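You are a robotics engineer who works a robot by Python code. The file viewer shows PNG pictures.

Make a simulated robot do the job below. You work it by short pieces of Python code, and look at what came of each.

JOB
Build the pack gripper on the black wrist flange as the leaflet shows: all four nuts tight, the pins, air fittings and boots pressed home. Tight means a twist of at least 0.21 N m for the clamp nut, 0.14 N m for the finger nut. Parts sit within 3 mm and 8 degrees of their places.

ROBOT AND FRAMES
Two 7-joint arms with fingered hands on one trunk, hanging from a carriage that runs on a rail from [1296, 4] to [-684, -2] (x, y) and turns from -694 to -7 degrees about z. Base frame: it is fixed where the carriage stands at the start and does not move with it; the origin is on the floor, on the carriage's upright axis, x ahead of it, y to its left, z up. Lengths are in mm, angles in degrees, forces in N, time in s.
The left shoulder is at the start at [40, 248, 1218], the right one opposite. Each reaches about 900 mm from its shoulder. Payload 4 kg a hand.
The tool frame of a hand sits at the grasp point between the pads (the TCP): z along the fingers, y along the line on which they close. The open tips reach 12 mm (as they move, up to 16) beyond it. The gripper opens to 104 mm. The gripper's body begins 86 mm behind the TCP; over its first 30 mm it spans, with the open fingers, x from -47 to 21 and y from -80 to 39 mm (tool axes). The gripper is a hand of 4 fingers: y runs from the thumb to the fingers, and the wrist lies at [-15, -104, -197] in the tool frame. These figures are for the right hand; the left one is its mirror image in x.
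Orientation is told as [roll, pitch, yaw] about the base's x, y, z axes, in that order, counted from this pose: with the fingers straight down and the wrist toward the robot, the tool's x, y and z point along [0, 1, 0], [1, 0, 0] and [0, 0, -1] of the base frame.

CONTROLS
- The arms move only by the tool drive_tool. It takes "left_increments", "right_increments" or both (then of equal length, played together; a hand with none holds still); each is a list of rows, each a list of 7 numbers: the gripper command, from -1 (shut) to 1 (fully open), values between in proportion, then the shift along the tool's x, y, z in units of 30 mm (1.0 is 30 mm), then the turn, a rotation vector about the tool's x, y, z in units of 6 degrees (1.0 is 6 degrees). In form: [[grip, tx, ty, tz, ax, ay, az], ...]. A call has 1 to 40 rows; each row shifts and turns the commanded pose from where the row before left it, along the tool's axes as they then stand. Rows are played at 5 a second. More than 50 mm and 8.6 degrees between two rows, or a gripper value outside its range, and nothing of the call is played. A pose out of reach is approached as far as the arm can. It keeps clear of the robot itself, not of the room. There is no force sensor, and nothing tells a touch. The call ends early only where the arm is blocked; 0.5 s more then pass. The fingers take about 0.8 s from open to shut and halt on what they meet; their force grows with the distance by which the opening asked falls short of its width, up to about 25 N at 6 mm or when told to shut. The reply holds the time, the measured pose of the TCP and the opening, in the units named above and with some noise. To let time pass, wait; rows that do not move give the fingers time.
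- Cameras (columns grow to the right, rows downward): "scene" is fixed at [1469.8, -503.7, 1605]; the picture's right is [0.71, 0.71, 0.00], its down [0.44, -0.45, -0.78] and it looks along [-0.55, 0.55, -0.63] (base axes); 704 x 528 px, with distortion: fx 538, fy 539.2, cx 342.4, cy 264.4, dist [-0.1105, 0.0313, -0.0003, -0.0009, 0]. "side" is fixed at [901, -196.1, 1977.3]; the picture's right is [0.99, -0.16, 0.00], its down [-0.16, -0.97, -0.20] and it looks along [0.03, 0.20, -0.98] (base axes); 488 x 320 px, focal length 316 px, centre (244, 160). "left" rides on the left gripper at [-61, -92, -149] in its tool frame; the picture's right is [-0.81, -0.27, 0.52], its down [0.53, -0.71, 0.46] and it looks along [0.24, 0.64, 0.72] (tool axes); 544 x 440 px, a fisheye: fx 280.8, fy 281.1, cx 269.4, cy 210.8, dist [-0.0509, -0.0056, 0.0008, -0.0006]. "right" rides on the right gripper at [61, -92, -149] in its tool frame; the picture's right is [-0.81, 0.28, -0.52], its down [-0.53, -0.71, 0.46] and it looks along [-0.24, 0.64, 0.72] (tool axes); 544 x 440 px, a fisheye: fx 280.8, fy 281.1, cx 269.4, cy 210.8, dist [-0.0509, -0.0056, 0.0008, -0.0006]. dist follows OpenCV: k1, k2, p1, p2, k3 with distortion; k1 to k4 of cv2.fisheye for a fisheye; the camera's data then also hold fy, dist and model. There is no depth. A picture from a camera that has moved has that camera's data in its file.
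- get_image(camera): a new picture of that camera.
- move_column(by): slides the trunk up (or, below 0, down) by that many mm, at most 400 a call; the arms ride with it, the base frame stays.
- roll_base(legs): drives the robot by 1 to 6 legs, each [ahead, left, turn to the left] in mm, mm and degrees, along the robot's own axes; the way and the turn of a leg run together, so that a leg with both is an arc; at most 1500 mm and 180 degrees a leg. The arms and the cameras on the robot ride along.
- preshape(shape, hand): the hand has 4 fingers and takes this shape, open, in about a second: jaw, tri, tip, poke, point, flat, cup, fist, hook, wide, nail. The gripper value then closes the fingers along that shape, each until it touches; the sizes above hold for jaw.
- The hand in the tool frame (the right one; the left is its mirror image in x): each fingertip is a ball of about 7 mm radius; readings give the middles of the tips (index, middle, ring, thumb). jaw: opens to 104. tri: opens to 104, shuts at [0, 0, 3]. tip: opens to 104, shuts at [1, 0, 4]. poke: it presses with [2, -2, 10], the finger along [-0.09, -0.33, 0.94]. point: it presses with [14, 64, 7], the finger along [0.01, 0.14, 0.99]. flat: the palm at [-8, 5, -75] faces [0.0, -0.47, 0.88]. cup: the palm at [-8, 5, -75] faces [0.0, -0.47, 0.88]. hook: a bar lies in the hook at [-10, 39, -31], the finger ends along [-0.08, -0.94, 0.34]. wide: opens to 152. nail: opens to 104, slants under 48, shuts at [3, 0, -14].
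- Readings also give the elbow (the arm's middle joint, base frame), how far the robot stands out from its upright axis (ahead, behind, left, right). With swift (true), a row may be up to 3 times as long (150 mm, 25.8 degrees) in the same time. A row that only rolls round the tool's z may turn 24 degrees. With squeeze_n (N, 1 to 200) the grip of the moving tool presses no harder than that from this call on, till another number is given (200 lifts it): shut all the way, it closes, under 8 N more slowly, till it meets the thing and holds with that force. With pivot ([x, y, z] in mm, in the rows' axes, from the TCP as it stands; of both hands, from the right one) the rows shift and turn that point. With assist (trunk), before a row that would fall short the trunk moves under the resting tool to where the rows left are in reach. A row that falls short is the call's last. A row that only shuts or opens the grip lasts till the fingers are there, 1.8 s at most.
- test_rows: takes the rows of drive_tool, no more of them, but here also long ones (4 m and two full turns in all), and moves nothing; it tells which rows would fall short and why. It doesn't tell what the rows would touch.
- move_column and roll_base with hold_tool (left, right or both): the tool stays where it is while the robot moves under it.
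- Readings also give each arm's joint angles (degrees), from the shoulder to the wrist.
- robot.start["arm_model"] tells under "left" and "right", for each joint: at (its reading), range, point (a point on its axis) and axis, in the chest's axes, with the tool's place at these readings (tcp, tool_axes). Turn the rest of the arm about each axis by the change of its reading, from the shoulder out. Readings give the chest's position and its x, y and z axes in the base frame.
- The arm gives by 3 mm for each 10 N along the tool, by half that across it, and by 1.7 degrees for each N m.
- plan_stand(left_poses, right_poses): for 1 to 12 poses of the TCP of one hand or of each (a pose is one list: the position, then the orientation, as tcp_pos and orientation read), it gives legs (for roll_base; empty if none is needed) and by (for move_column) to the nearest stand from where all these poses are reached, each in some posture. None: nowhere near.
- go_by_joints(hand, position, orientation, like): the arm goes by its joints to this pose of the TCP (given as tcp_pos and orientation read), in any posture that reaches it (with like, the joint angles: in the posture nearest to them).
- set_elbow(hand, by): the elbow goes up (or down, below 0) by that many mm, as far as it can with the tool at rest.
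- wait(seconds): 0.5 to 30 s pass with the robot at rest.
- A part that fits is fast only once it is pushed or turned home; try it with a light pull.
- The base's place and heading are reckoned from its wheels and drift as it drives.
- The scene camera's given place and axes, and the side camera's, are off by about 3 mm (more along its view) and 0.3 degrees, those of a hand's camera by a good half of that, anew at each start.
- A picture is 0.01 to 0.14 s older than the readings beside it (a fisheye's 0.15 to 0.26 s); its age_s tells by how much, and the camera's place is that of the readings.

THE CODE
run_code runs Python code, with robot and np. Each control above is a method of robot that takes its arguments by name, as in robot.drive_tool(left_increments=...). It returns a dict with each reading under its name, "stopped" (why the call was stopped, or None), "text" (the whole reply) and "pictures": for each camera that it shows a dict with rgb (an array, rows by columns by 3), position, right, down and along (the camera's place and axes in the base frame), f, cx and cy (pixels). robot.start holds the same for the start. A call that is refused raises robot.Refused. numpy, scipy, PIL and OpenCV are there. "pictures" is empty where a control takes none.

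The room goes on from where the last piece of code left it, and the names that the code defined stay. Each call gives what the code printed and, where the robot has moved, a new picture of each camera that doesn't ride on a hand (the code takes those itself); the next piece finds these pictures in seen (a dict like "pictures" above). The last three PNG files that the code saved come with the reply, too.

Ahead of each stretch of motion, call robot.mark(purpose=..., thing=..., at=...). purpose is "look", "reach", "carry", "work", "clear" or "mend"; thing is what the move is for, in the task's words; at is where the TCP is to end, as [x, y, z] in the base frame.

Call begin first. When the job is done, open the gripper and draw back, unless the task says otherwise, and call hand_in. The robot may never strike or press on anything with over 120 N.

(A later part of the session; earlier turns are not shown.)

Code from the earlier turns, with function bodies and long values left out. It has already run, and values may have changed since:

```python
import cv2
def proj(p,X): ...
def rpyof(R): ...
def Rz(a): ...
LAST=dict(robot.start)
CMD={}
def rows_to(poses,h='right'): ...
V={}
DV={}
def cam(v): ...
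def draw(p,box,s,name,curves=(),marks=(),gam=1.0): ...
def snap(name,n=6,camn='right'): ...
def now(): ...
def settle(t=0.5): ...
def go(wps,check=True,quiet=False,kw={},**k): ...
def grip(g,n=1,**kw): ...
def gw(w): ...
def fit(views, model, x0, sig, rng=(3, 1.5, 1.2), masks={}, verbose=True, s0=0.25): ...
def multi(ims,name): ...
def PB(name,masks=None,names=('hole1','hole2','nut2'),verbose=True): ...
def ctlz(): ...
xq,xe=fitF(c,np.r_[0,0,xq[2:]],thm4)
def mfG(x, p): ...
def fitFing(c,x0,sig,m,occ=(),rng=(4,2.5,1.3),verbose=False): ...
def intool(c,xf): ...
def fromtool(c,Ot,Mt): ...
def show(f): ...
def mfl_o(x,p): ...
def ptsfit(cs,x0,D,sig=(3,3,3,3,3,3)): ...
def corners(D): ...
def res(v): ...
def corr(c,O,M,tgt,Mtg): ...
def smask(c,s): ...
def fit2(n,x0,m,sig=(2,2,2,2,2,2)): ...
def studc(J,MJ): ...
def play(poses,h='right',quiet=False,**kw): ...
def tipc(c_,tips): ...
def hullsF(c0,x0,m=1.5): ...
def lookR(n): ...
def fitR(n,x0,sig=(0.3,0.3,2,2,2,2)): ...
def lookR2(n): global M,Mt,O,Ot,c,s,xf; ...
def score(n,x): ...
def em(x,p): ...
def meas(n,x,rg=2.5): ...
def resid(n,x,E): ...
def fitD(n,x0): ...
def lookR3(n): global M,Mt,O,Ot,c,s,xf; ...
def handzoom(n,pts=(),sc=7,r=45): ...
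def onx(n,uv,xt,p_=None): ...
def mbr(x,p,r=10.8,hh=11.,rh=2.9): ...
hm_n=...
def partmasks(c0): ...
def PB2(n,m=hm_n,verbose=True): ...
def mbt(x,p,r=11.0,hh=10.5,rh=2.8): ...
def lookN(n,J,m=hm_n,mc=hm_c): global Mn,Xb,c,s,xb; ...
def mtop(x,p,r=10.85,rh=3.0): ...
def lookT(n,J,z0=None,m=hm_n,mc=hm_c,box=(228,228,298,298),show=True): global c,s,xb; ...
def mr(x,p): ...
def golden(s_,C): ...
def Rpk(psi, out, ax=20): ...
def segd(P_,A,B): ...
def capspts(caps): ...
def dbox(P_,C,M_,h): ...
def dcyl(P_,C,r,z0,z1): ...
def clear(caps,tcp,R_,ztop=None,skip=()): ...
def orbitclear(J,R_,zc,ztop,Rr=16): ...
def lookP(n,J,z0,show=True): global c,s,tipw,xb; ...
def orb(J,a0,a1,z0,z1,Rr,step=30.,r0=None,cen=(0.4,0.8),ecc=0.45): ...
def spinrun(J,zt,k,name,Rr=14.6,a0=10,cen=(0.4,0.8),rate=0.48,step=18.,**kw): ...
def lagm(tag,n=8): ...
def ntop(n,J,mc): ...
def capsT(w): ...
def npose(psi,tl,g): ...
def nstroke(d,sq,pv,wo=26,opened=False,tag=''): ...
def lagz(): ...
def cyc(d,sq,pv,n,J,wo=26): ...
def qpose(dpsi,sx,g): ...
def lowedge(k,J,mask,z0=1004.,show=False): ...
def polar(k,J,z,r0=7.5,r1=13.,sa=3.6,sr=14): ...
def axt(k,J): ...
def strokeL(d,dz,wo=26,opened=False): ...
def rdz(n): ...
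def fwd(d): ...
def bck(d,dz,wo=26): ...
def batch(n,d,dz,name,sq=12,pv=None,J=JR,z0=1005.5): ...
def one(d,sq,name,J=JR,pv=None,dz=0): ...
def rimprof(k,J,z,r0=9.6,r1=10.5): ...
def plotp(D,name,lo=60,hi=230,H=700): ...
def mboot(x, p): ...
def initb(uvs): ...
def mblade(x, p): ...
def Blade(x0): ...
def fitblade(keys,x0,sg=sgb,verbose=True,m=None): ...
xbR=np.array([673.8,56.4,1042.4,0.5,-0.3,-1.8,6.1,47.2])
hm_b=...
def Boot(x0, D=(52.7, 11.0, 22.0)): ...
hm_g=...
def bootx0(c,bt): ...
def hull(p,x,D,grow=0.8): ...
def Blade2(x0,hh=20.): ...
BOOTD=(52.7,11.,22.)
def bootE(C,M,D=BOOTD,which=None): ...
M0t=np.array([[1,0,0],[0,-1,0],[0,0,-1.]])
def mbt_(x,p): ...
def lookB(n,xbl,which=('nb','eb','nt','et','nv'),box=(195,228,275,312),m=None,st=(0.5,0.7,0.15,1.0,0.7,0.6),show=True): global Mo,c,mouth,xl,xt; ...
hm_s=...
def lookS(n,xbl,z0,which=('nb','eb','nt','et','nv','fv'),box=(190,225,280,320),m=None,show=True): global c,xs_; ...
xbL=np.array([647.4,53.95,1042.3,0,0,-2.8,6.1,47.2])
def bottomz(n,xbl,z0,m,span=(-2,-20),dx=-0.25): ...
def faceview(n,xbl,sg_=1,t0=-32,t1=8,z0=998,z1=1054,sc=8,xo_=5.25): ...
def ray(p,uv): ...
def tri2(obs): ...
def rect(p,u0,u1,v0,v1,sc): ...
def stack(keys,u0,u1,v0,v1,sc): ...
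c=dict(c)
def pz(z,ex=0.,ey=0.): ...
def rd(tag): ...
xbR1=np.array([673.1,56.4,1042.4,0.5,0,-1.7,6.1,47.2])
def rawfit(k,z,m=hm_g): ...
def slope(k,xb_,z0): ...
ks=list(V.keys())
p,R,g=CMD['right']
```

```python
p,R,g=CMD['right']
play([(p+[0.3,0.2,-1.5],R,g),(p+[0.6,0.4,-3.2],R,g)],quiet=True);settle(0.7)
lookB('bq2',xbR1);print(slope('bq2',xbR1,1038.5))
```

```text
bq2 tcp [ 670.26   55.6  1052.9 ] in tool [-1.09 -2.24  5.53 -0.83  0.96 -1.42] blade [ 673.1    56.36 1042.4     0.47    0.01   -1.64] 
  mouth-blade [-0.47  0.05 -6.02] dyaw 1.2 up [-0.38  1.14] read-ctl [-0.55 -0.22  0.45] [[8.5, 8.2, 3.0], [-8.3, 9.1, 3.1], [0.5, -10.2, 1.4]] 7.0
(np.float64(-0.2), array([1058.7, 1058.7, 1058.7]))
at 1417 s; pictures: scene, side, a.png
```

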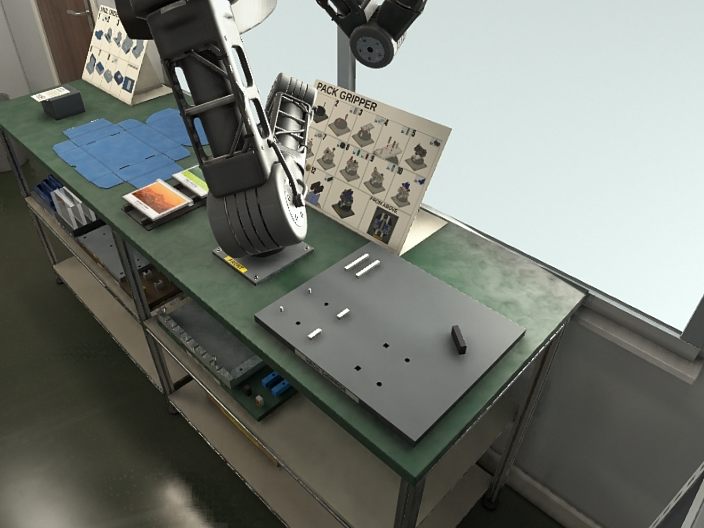

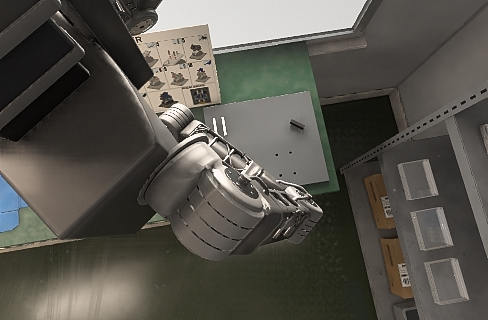

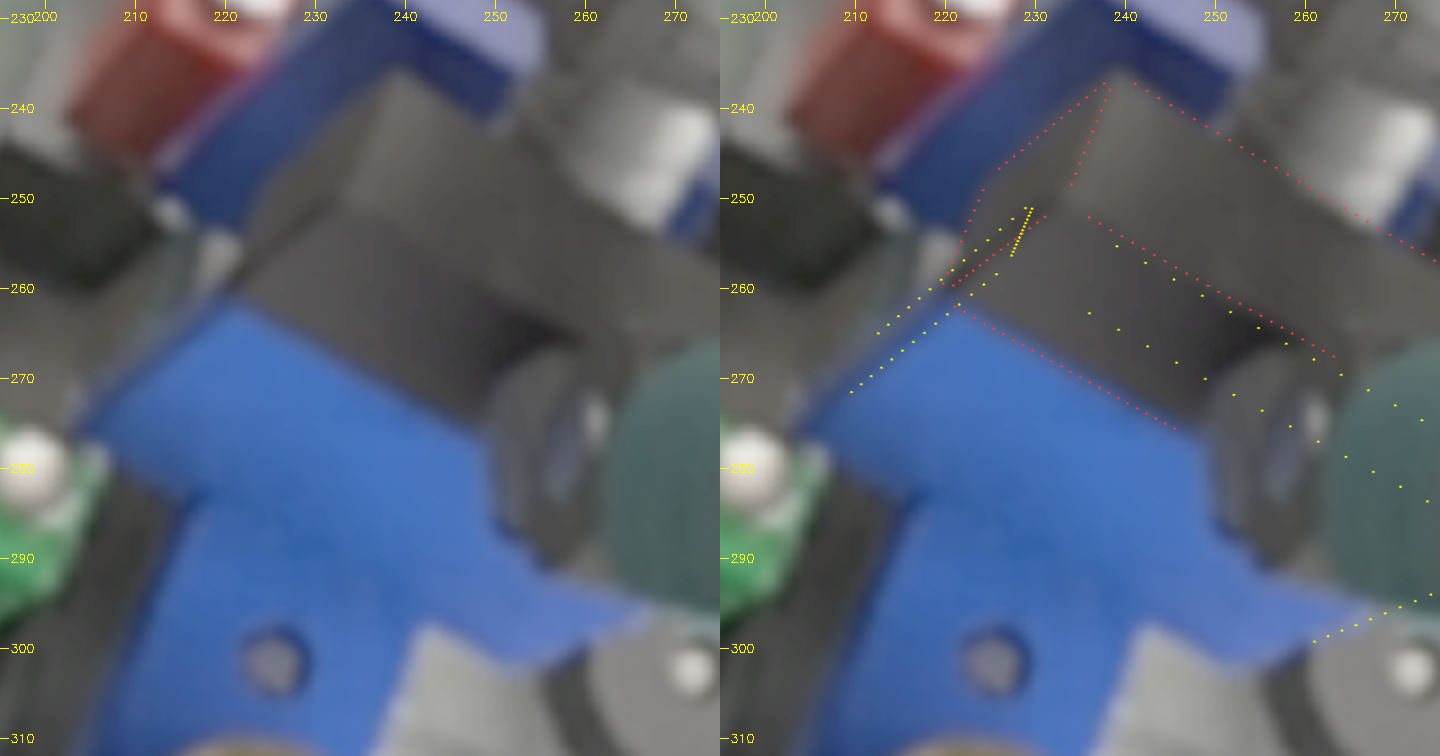

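```python
p,R,g=CMD['right']
play([(p+[0.2,0.1,-2],R,g),(p+[0.5,0.2,-4],R,g)],quiet=True)
p,R,g=CMD['right']
play([(p+[1.5,0.2,0],R,gw(15))]*2,quiet=True);settle(0.8)
lookS('bq3',xbR1,1046,m=hm_g);print(bottomz('bq3',xbR1,1024,hm_g))
from PIL import Image
Image.fromarray(faceview('bq3',xbR1)).save('b.png')
```

```text
bq3 tcp [ 672.25   55.46 1049.43] boot top [ 672.72   56.18 1045.05   -0.51    0.7    -0.7 ] in tool [-0.73 -0.44  4.38] read-ctl [ 0.52 -0.1   1.58] [[7.0, 13.6, 4.4], [-8.1, 14.3, 2.8], [-0.3, -15.3, 2.4]] 16.0
1045.56
at 1419 s; pictures: scene, side, a.png, b.png
```

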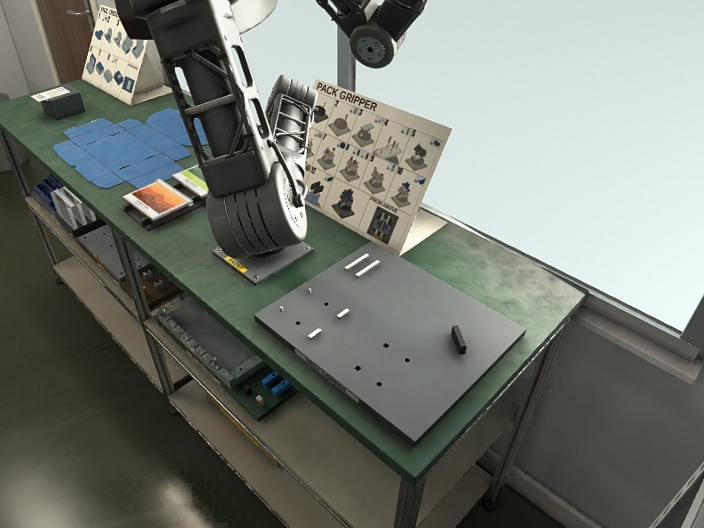

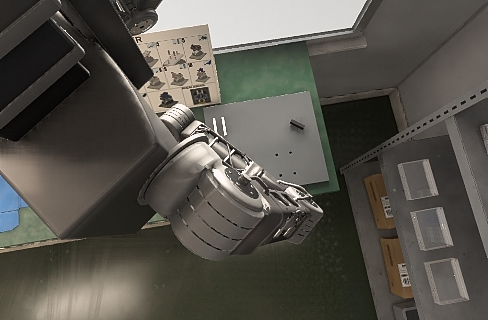

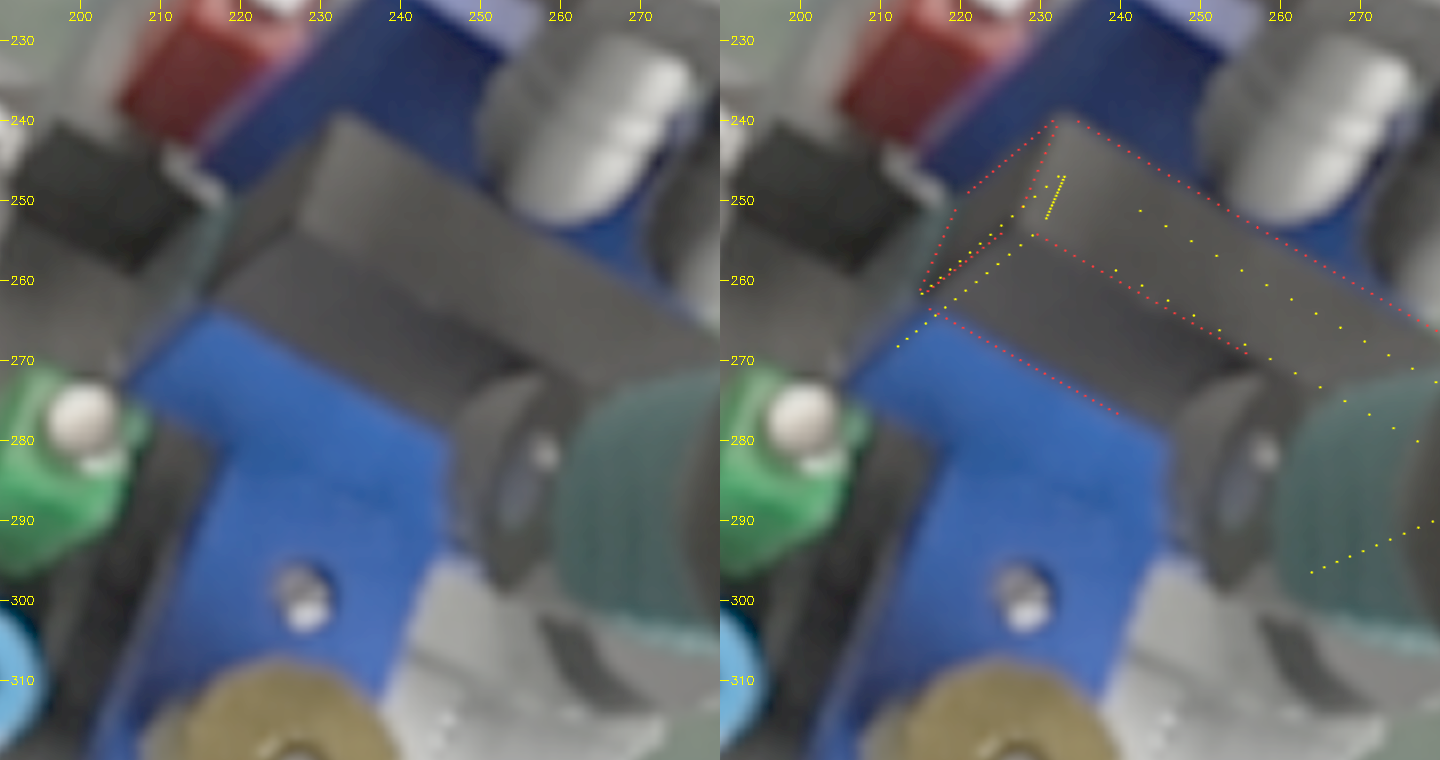

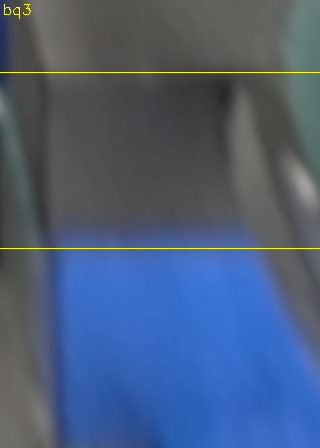

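```python
robot.mark(purpose='work',thing='black boot',at=[672.8,56.3,1054])
p,R,g=CMD['right'];print(p)
q=np.array([674.3,55.4,1059.0])
play([(p+[0.2,0.1,4],R,g),(np.r_[q[:2],1056.5],R,g),(q,R,-1)],quiet=True,squeeze_n=12);grip(-1);settle(0.7)
lookS('bq4',xbR1,1045);print(bottomz('bq4',xbR1,1023.3,hm_s),[ (k,bottomz(k,xbL,1023,hm_s)) for k in ('c34','c35','c36','c37','c38')],[ (k,bottomz(k,xbL,1023,hm_g)) for k in ('c33','c39','c40')])
```

```text
[ 672.58   54.78 1047.6 ]
bq4 tcp [ 674.12   56.57 1060.24] boot top [ 672.75   56.38 1045.84    0.2     0.41   -0.95] in tool [ 0.24  1.42 14.39] read-ctl [1.19 0.35 0.18] [[7.8, 3.3, 3.2], [-7.8, 3.1, 3.7], [1.1, -2.9, 1.7]] 0.0
1045.93 [('c34', np.float64(1044.99)), ('c35', np.float64(1044.91)), ('c36', np.float64(1044.97)), ('c37', np.float64(1045.22)), ('c38', np.float64(1045.64))] [('c33', np.float64(1045.41)), ('c39', np.float64(1044.06)), ('c40', np.float64(1043.32))]
at 1422 s; pictures: scene, side, a.png
```

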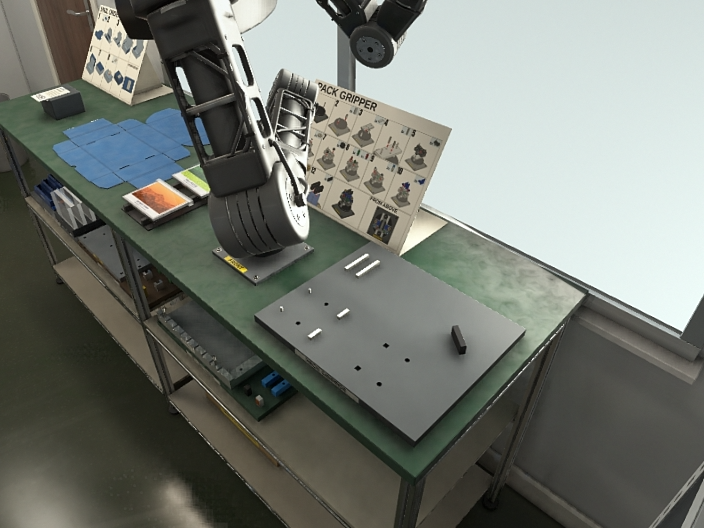

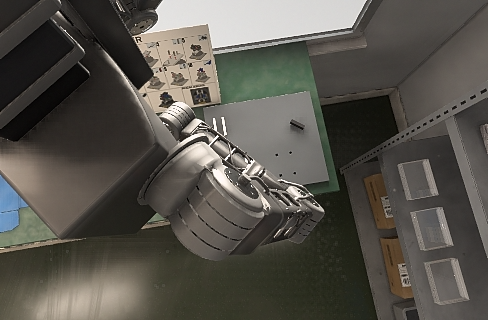

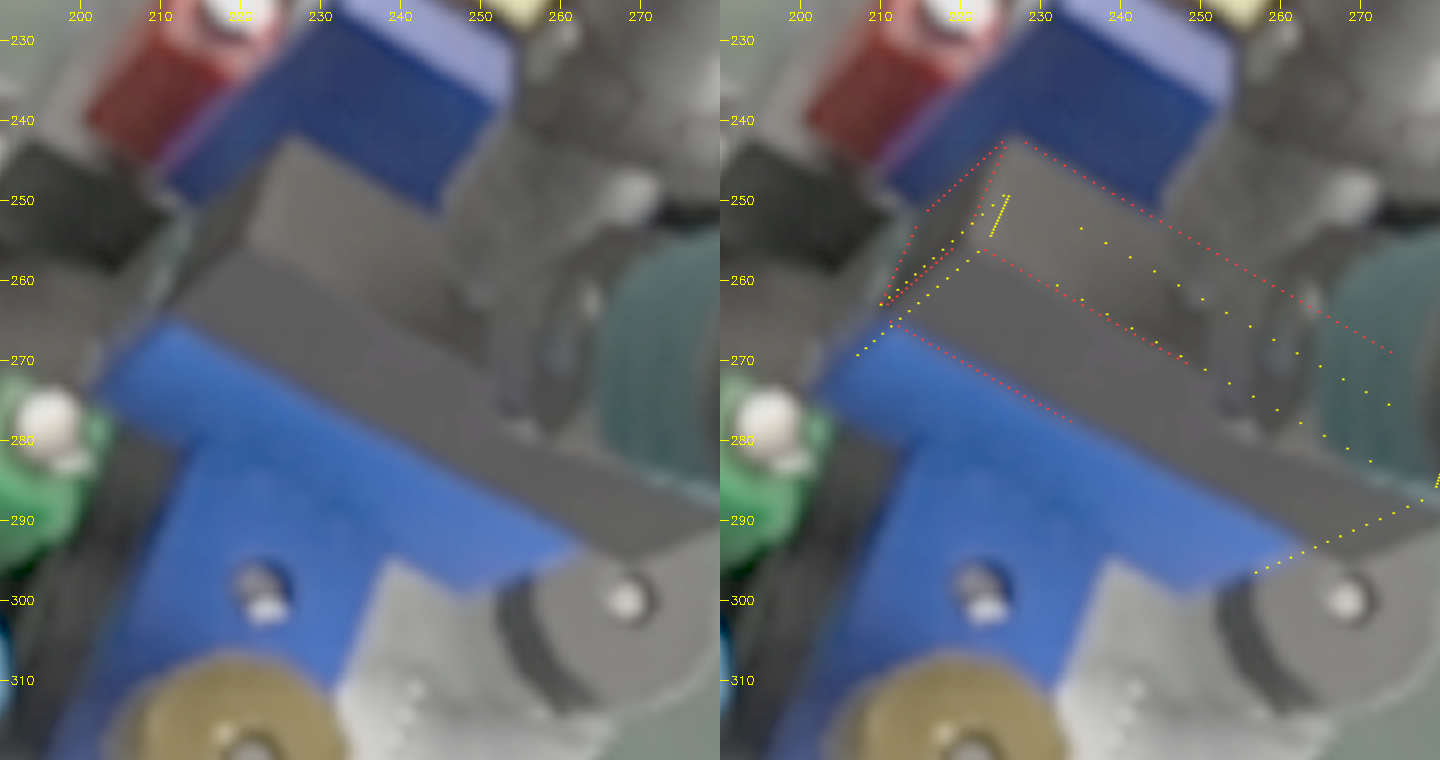

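```python
p,R,g=CMD['right']
play([(p+[-1.0,-0.1,-3],R,g),(p+[-1.6,-0.1,-6],R,g),(p+[-2.2,-0.1,-9],R,g)],quiet=True,squeeze_n=200);settle(0.6)
lookS('bq5',xbR1,1045);print(bottomz('bq5',xbR1,1023.3,hm_s),CMD['right'][0])
```

```text
bq5 tcp [ 671.29   57.16 1054.84] boot top [ 672.72   56.16 1044.65    0.45    0.2    -0.82] in tool [ 0.98 -1.46 10.19] read-ctl [-0.72  0.24  4.05] [[7.1, 4.1, 3.2], [-10.8, 0.4, 2.3], [-0.7, -0.9, 0.9]] 0.0
1044.56 [ 672.1   55.3 1050. ]
at 1423 s; pictures: scene, side, a.png
```

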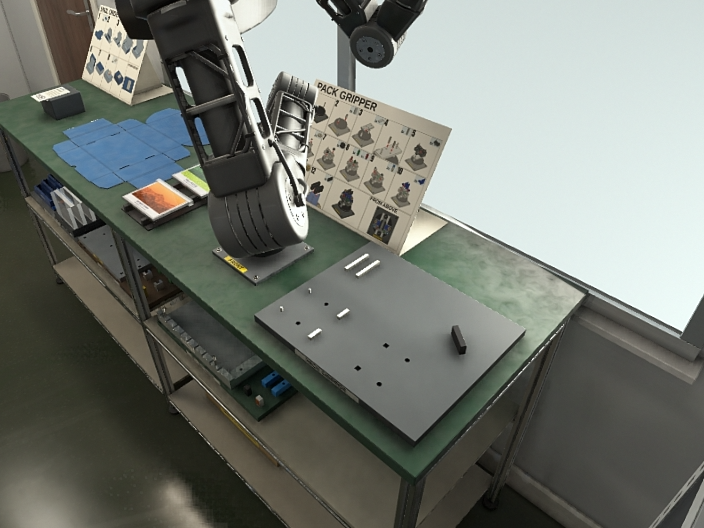

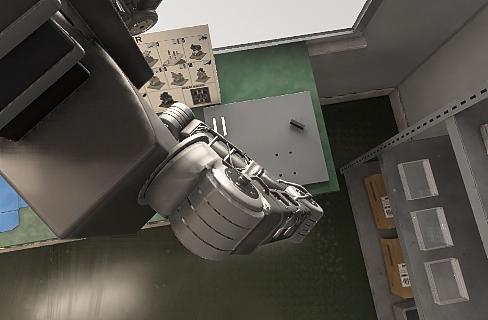

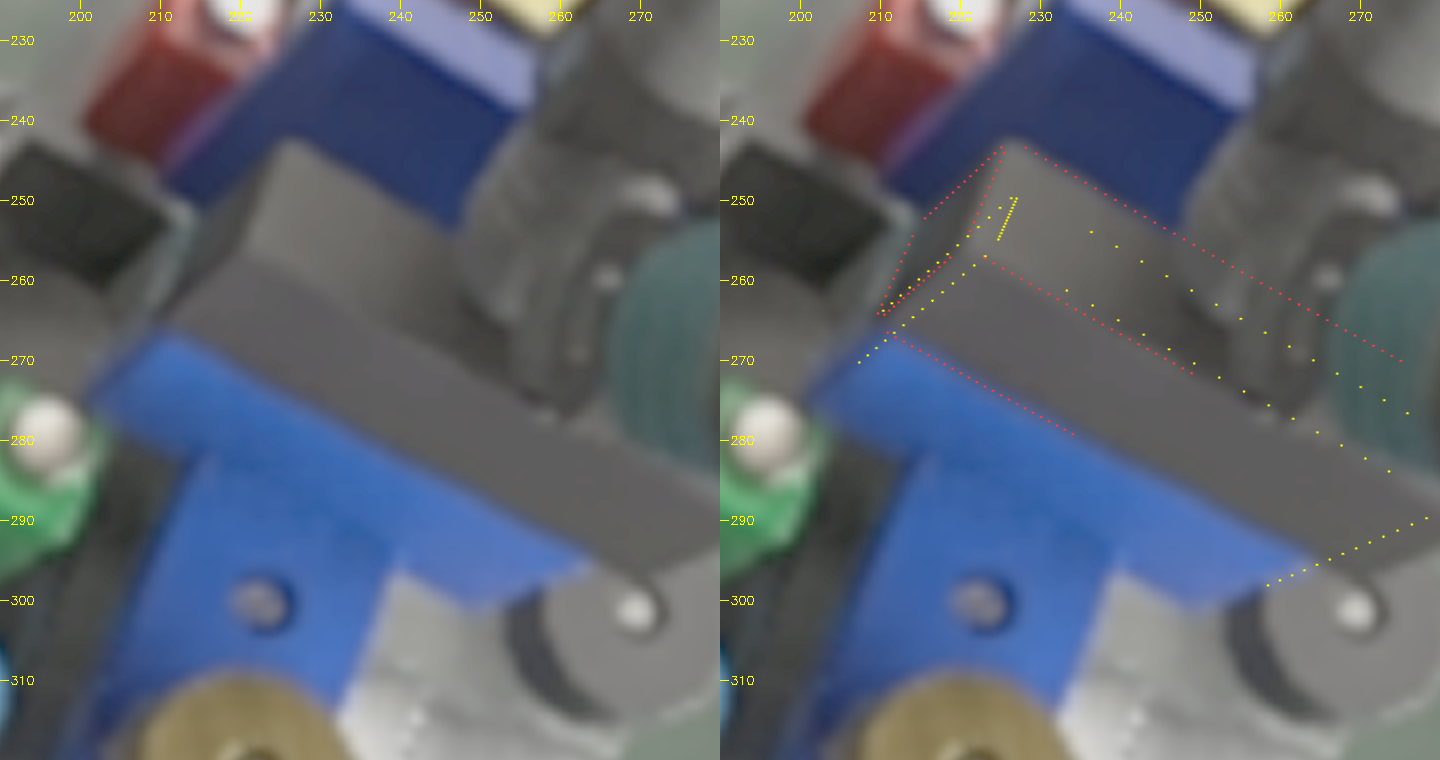

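```python
p,R,g=CMD['right']
play([(p+[-0.3,-0.1,-2.2],R,g),(p+[-0.6,-0.2,-4.5],R,g)],quiet=True);settle(0.6)
lookS('bq6',xbR1,1045);print(bottomz('bq6',xbR1,1023.3,hm_s),CMD['right'][0])
```

```text
bq6 tcp [ 670.48   57.24 1054.47] boot top [ 672.75   56.22 1044.4     0.34    0.17   -0.75] in tool [ 0.95 -2.37 10.06] read-ctl [-0.14 -0.86  8.53] [[6.3, 3.3, 2.9], [-10.8, 0.4, 2.3], [-0.5, -0.4, 1.0]] 0.0
1044.26 [ 671.5   55.1 1045.5]
at 1424 s; pictures: scene, side, a.png
```

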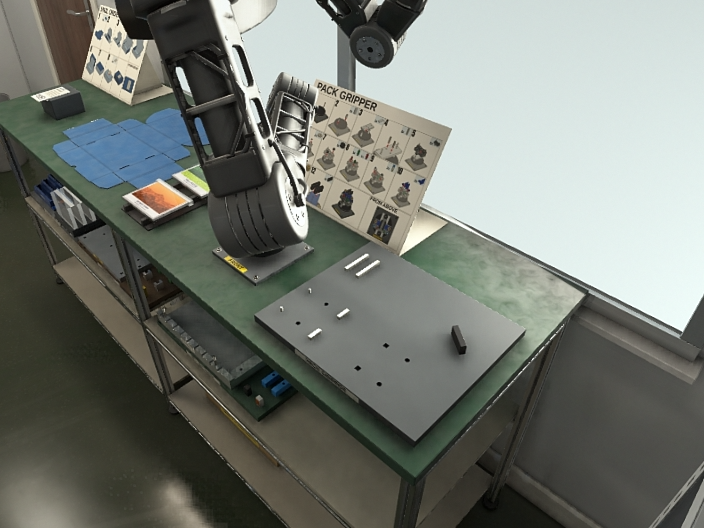

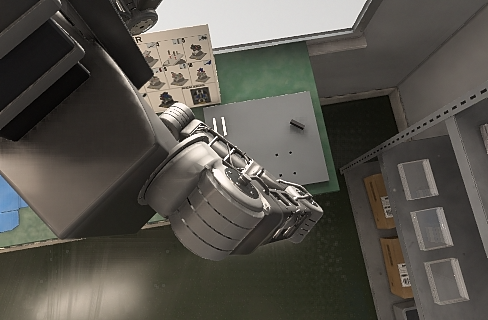

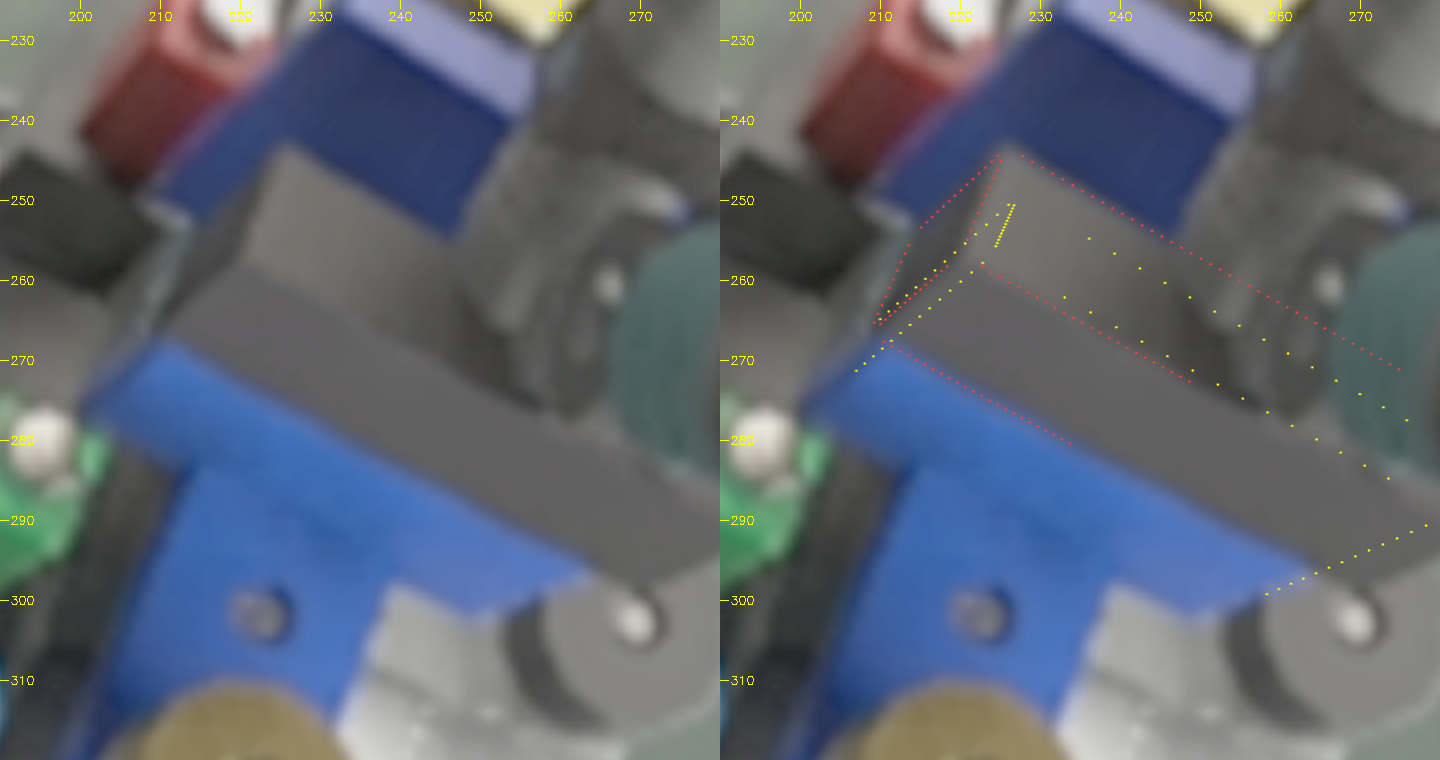

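```python
p,R,g=CMD['right']
q=np.array([673.9,55.3,1059.0])
play([(p+[0.8,0.1,4.5],R,g),(p+[1.8,0.2,9],R,g),(q,R,g)],quiet=True,squeeze_n=12);settle(0.7)
lookS('bq7',xbR1,1045);print(bottomz('bq7',xbR1,1023.3,hm_s),CMD['right'][0])
```

```text
bq7 tcp [ 672.93   56.23 1060.17] boot top [ 672.8    56.45 1045.06   -0.04    0.39   -0.73] in tool [-0.22  0.19 15.11] read-ctl [-0.8  -1.65  1.13] [[9.0, 5.3, 5.2], [-8.9, 2.2, 2.6], [1.3, -1.9, 2.0]] 0.0
1045.04 [ 673.9   55.3 1059. ]
at 1431 s; pictures: scene, side, a.png
```

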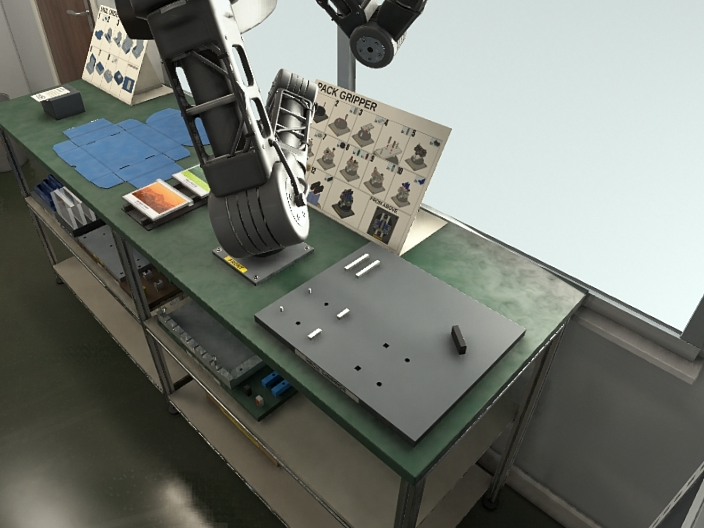

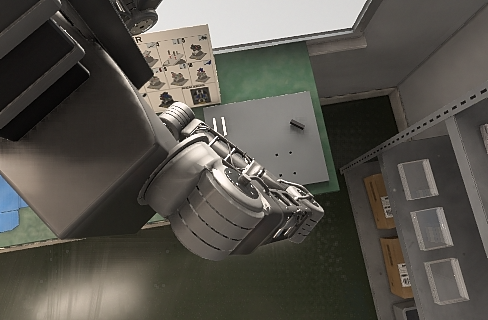

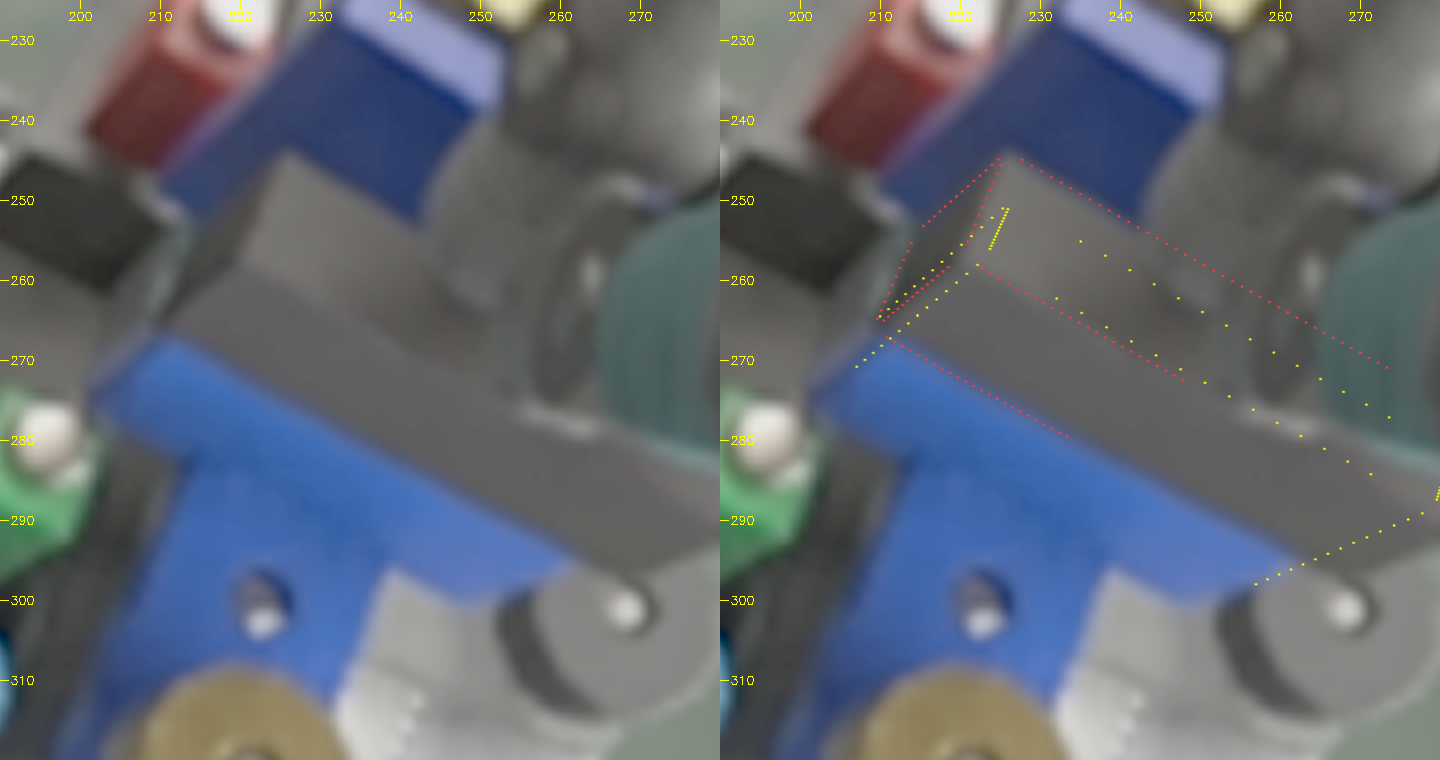

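```python
p,R,g=CMD['right'];print(rpyof(R),hm_b,hm_n)
ps=[]
for i,(f,z,w_) in enumerate([(0.08,1064,4),(0.2,1067,20),(0.4,1067,45),(0.6,1067,66),(0.8,1066,68),(0.93,1064,68),(1.0,1062,68)]):
    ps.append((np.array([p[0],p[1]+0.8*f,z]),Rz(-90*f)@R,gw(w_)))
print(np.round(rows_to(ps),2));print(robot.test_rows(right_increments=rows_to(ps))['text'][:300])
```

```text
[  0.    0.  178.5] [(240, 282), (262, 278), (280, 276), (272, 250), (250, 240), (252, 215), (290, 160), (330, 135), (544, 170), (544, 330), (400, 335), (360, 280), (315, 320), (270, 322), (240, 308)] [(243, 275), (249, 250), (247, 228), (258, 205), (280, 175), (330, 145), (544, 170), (544, 440), (440, 440), (300, 318), (270, 308), (245, 297)]
[[-0.92 -0.    0.   -0.17  0.    0.    1.2 ]
 [-0.62 -0.    0.   -0.1   0.    0.    1.8 ]
 [-0.13 -0.01  0.    0.    0.    0.    3.  ]
 [ 0.27 -0.    0.    0.    0.    0.    3.  ]
 [ 0.31 -0.    0.    0.03  0.    0.    3.  ]
 [ 0.31 -0.    0.    0.07  0.    0.    1.95]
 [ 0.31 -0.    0.    0.07  0.    0.    1.05]]
every row is in reach
right fingertips at the last pose, as now bent (base frame): [[666.0, 64.0, 1060.0], [685.0, 58.0, 1062.0], [700.0, 54.0, 1129.0], [674.0, 59.0, 1063.0]]
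at 1432 s; pictures: scene, side
```

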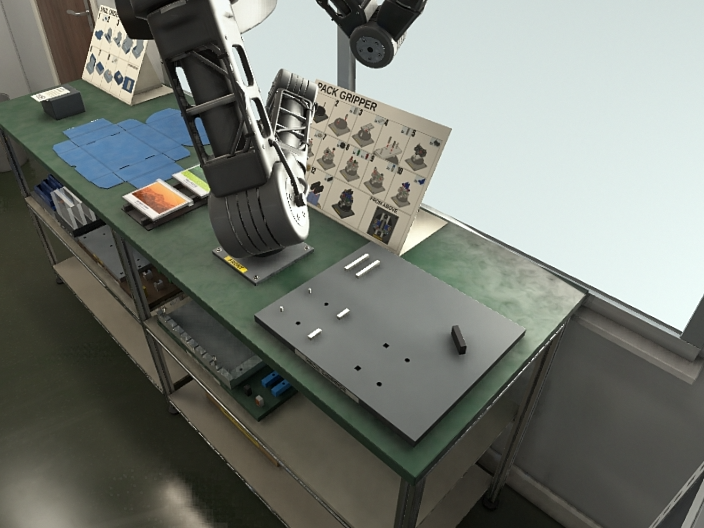

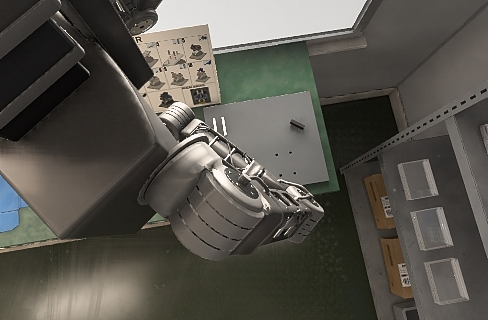

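```python
robot.mark(purpose='reach',thing='black boot (pull check)',at=[673,56.3,1043])
p,R,g=CMD['right']
wps=[(np.array([p[0],p[1]+0.8*f,z]),Rz(-90*f)@R,gw(w_)) for (f,z,w_) in [(0.08,1064,2),(0.2,1067,15),(0.7,1067,68),(1.0,1062,68)]]
go(wps,v=20,w=8.2,kw=dict(squeeze_n=200));settle(0.7)
snap('bq8',12);Image.fromarray(cam('bq8')['rgb'].astype(np.uint8)).resize((1088,880),Image.BICUBIC).save('b.png')
```

```text
t 1435.1 tcp [ 676.18   56.96 1064.02] rpy [ 0.25  0.26 88.28] err [2.28 0.86 2.02] [-0.25  0.25 -0.22] w 65.7 q [-27.4, 30.5, -77.8, 127.6, -39.0, -59.9, 31.5] Lelb [711.5, 366.3, 1286.1] chest z 1539.8
  tips [[9.2, 40.7, 3.7], [-9.4, 41.2, 4.1], [-25.7, -7.6, -55.2], [-0.2, -42.0, 3.1]]
at 1436 s; pictures: scene, side, b.png
```

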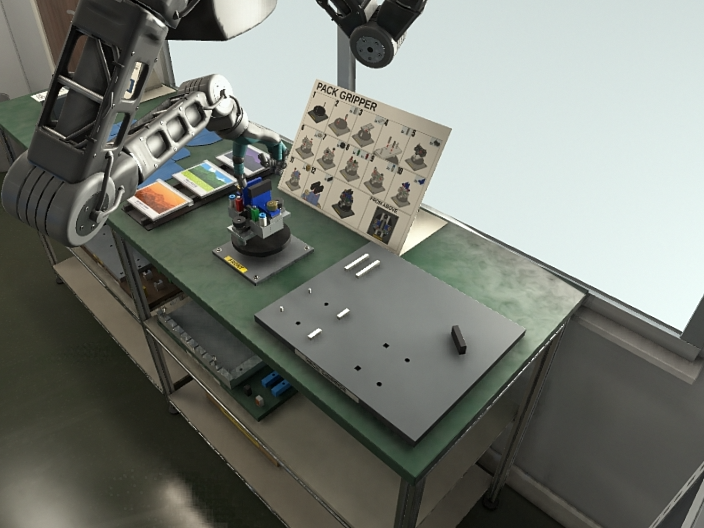

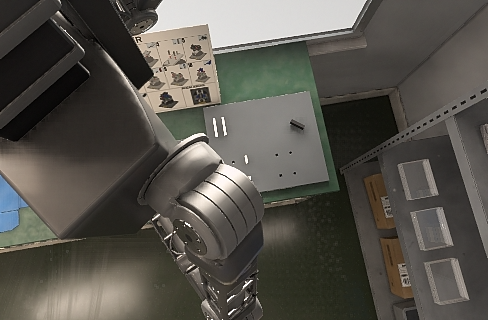

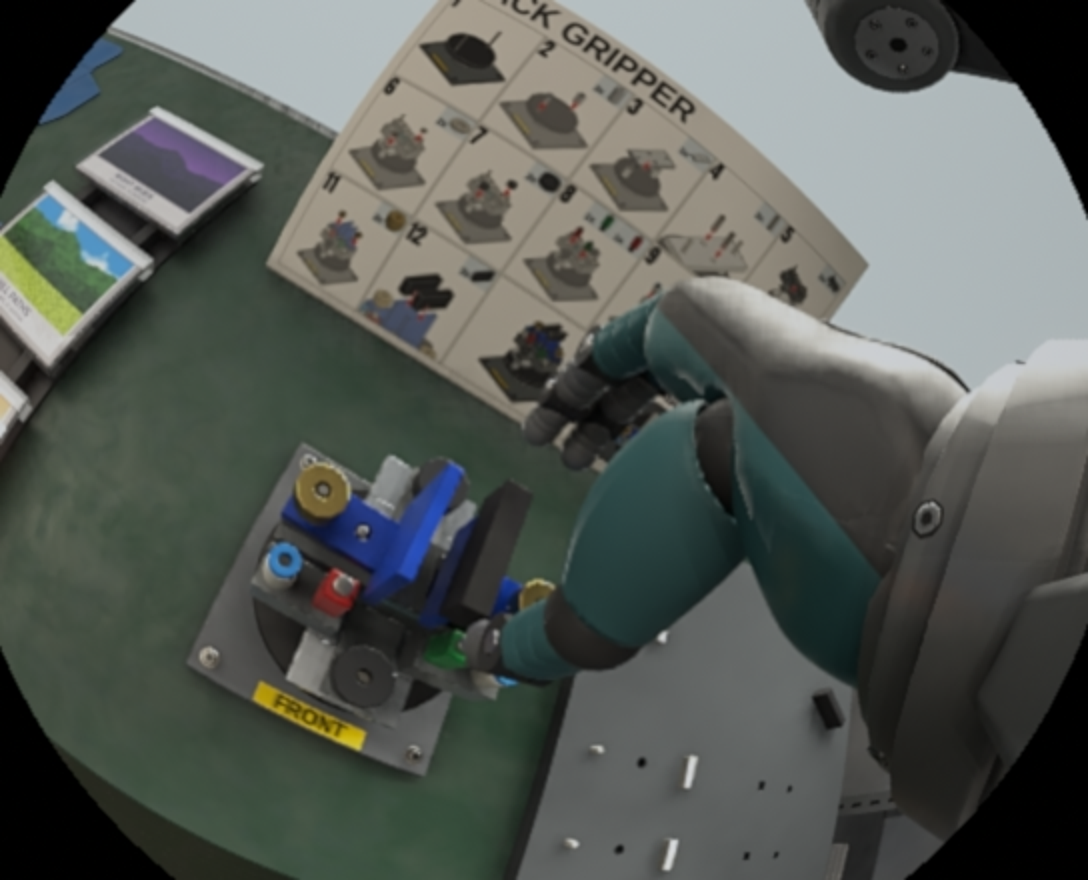

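```python
hm_e=[(230,312),(250,304),(272,295),(284,262),(296,240),(278,238),(260,218),(264,200),(290,165),(330,135),(544,170),(544,440),(440,440),(400,300),(370,285),(320,335),(280,345),(238,340)]
def bootpoly(c,xb_,top=1045,pad=1.0):
    M=Rz(xb_[5]+90);C=np.r_[xb_[:2],top-11]
    return [tuple(q) for q in cv2.convexHull(proj(c,np.array([C+M@(np.array([a,b,c_])*(np.array(BOOTD)/2+pad)) for a in(-1,1) for b in(-1,1) for c_ in(-1,1)])).astype(np.float32))[:,0]]
def lookE(n,xb_,top=1045,m=None,box=(170,215,290,345),others=()):
    global c,xe
    m=hm_e if m is None else m
    if n not in V: snap(n,12)
    if n not in DV: DV[n]=np.array(lookE.dv)
    c0=cam(n);c=PB(n,masks=[m,bootpoly(c0,xb_,top,2)]+[bootpoly(c0,o,1045,2) for o in others]+partmasks(c0),names=(),verbose=False);lookE.dv=DV[n]
    x0=np.r_[xb_[:2],top-11,0,0,xb_[5]+90]
    xe=fit([c],Boot(x0),x0,[0.6,0.6,3,1,0.7,1],rng=(3,1.5,1.0),masks={0:[m]},verbose=False)
    print(n,'tcp',c['tcp'],'cmd',CMD['right'][0],'boot',xe[:2],'top %.2f'%(xe[2]+11),xe[3:],'in tool',c['R'].T@(xe[:3]-c['tcp']),'read-ctl',now()[0]-ctlz(),np.array(LAST['right_fingertips'])[[0,1,3]].tolist(),LAST['right_grip_width'])
    multi([draw(c,box,6,'a.png',[],gam=0.5),draw(c,box,6,'a.png',[q[0] for q in Boot(x0)(xe,c)]+[(q[0],(255,255,0)) for q in Blade2(xbL)(xbL,c)+Blade2(xbR)(xbR,c)],gam=0.5)],'a.png')
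lookE.dv=np.array([1.3,-1.0,-0.9,0,0,0])
lookE('bq8',np.r_[673.3,56.4,0,0,0,-1.7]);print(DV['bq8'])
print(fit([c],Blade2(xbL),xbL,[0.7,0.7,0.7,0.4,0.4,0.7,0.03,0.05],rng=(2.5,1.5,1.3),masks={0:[hm_e]}))
```

```text
bq8 tcp [ 675.63   59.48 1064.19] cmd [ 673.9   56.1 1062. ] boot [673.75  56.55] top 1045.13 [-1.03  0.26 88.8 ] in tool [ 1.63 -2.85 30.09] read-ctl [ 0.71 -1.77  0.04] [[9.2, 40.7, 3.7], [-9.4, 41.2, 4.1], [-0.2, -42.0, 3.1]] 65.7
[-0.35  2.4  -0.02 -0.02  0.1   0.05]
fit [ 648.47   54.44 1043.71    0.6     0.08   -2.09    6.09   47.22] sd [0.14 0.24 0.5  0.32 0.28 0.19 0.03 0.05] n [14, 14, 13, 13, 14, 14, 14] med|r| [0.25, 0.12, 0.5, 0.37, 0.19, 0.07, 0.08]
[ 648.47   54.44 1043.71    0.6     0.08   -2.09    6.09   47.22]
at 1436 s; pictures: scene, side, a.png
```

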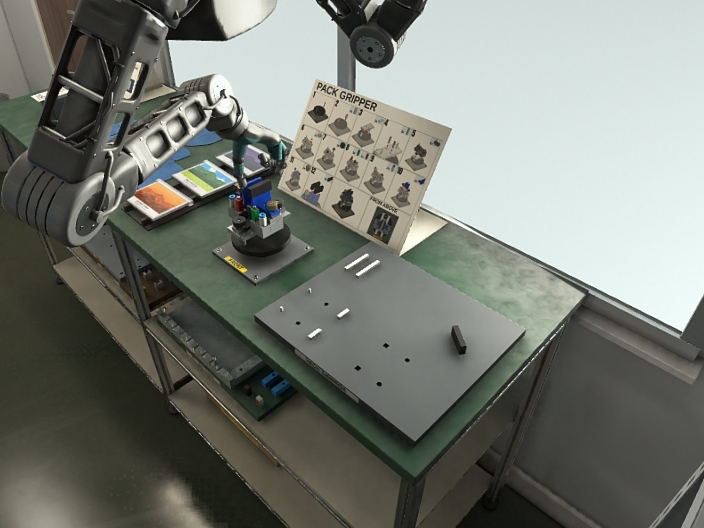

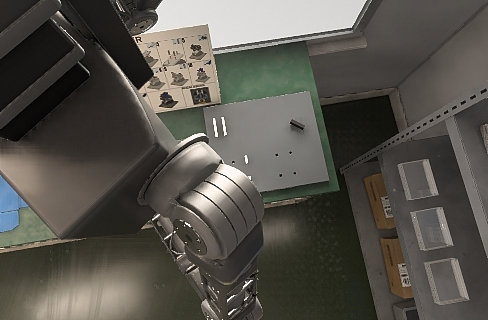

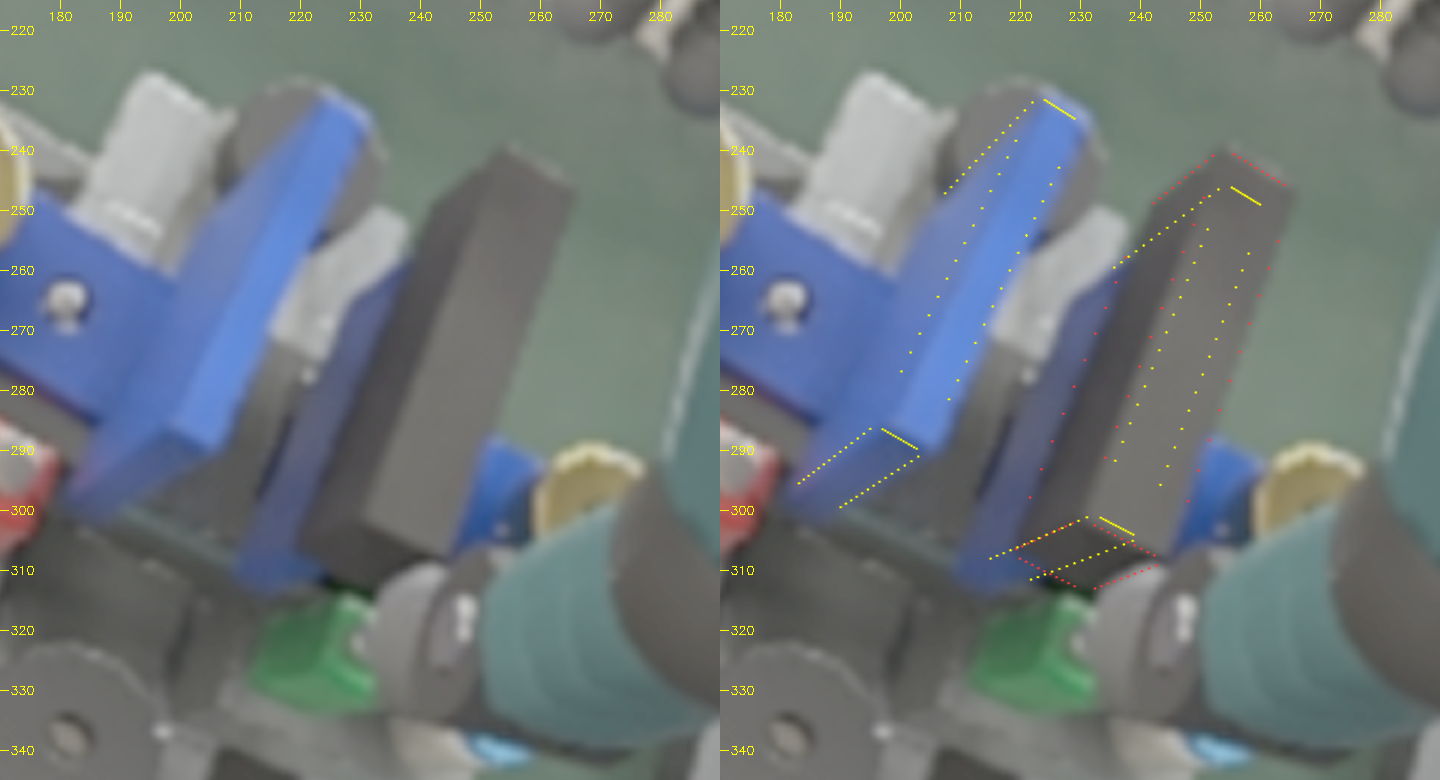

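```python
p,R,g=CMD['right'];d=R@np.array([1.63,-2.4,0])
play([(p+d*0.6+[0,0,-3],R,gw(66)),(p+d+[0,0,-9],R,gw(63)),(p+d+[0,0,-16],R,gw(61)),(p+d+[0,0,-21],R,gw(60))],quiet=True);settle(0.6)
hm_e2=[(238,300),(255,292),(275,288),(284,262),(290,250),(268,246),(254,228),(260,208),(290,165),(330,135),(544,170),(544,440),(440,440),(400,300),(370,285),(320,335),(280,340),(234,332),(230,312)]
lookE('bq9',np.r_[673.6,56.5,0,0,0,-1.7],m=hm_e2)
```

```text
bq9 tcp [ 673.18   57.   1042.65] cmd [ 672.21   53.74 1041.  ] boot [673.56  56.52] top 1045.78 [ 0.11 -0.1  88.48] in tool [-0.44 -0.45  7.87] read-ctl [-0.18 -0.98  0.86] [[9.0, 36.4, 4.1], [-8.8, 37.0, 3.8], [-0.8, -37.9, 2.9]] 59.8
at 1438 s; pictures: scene, side, a.png
```

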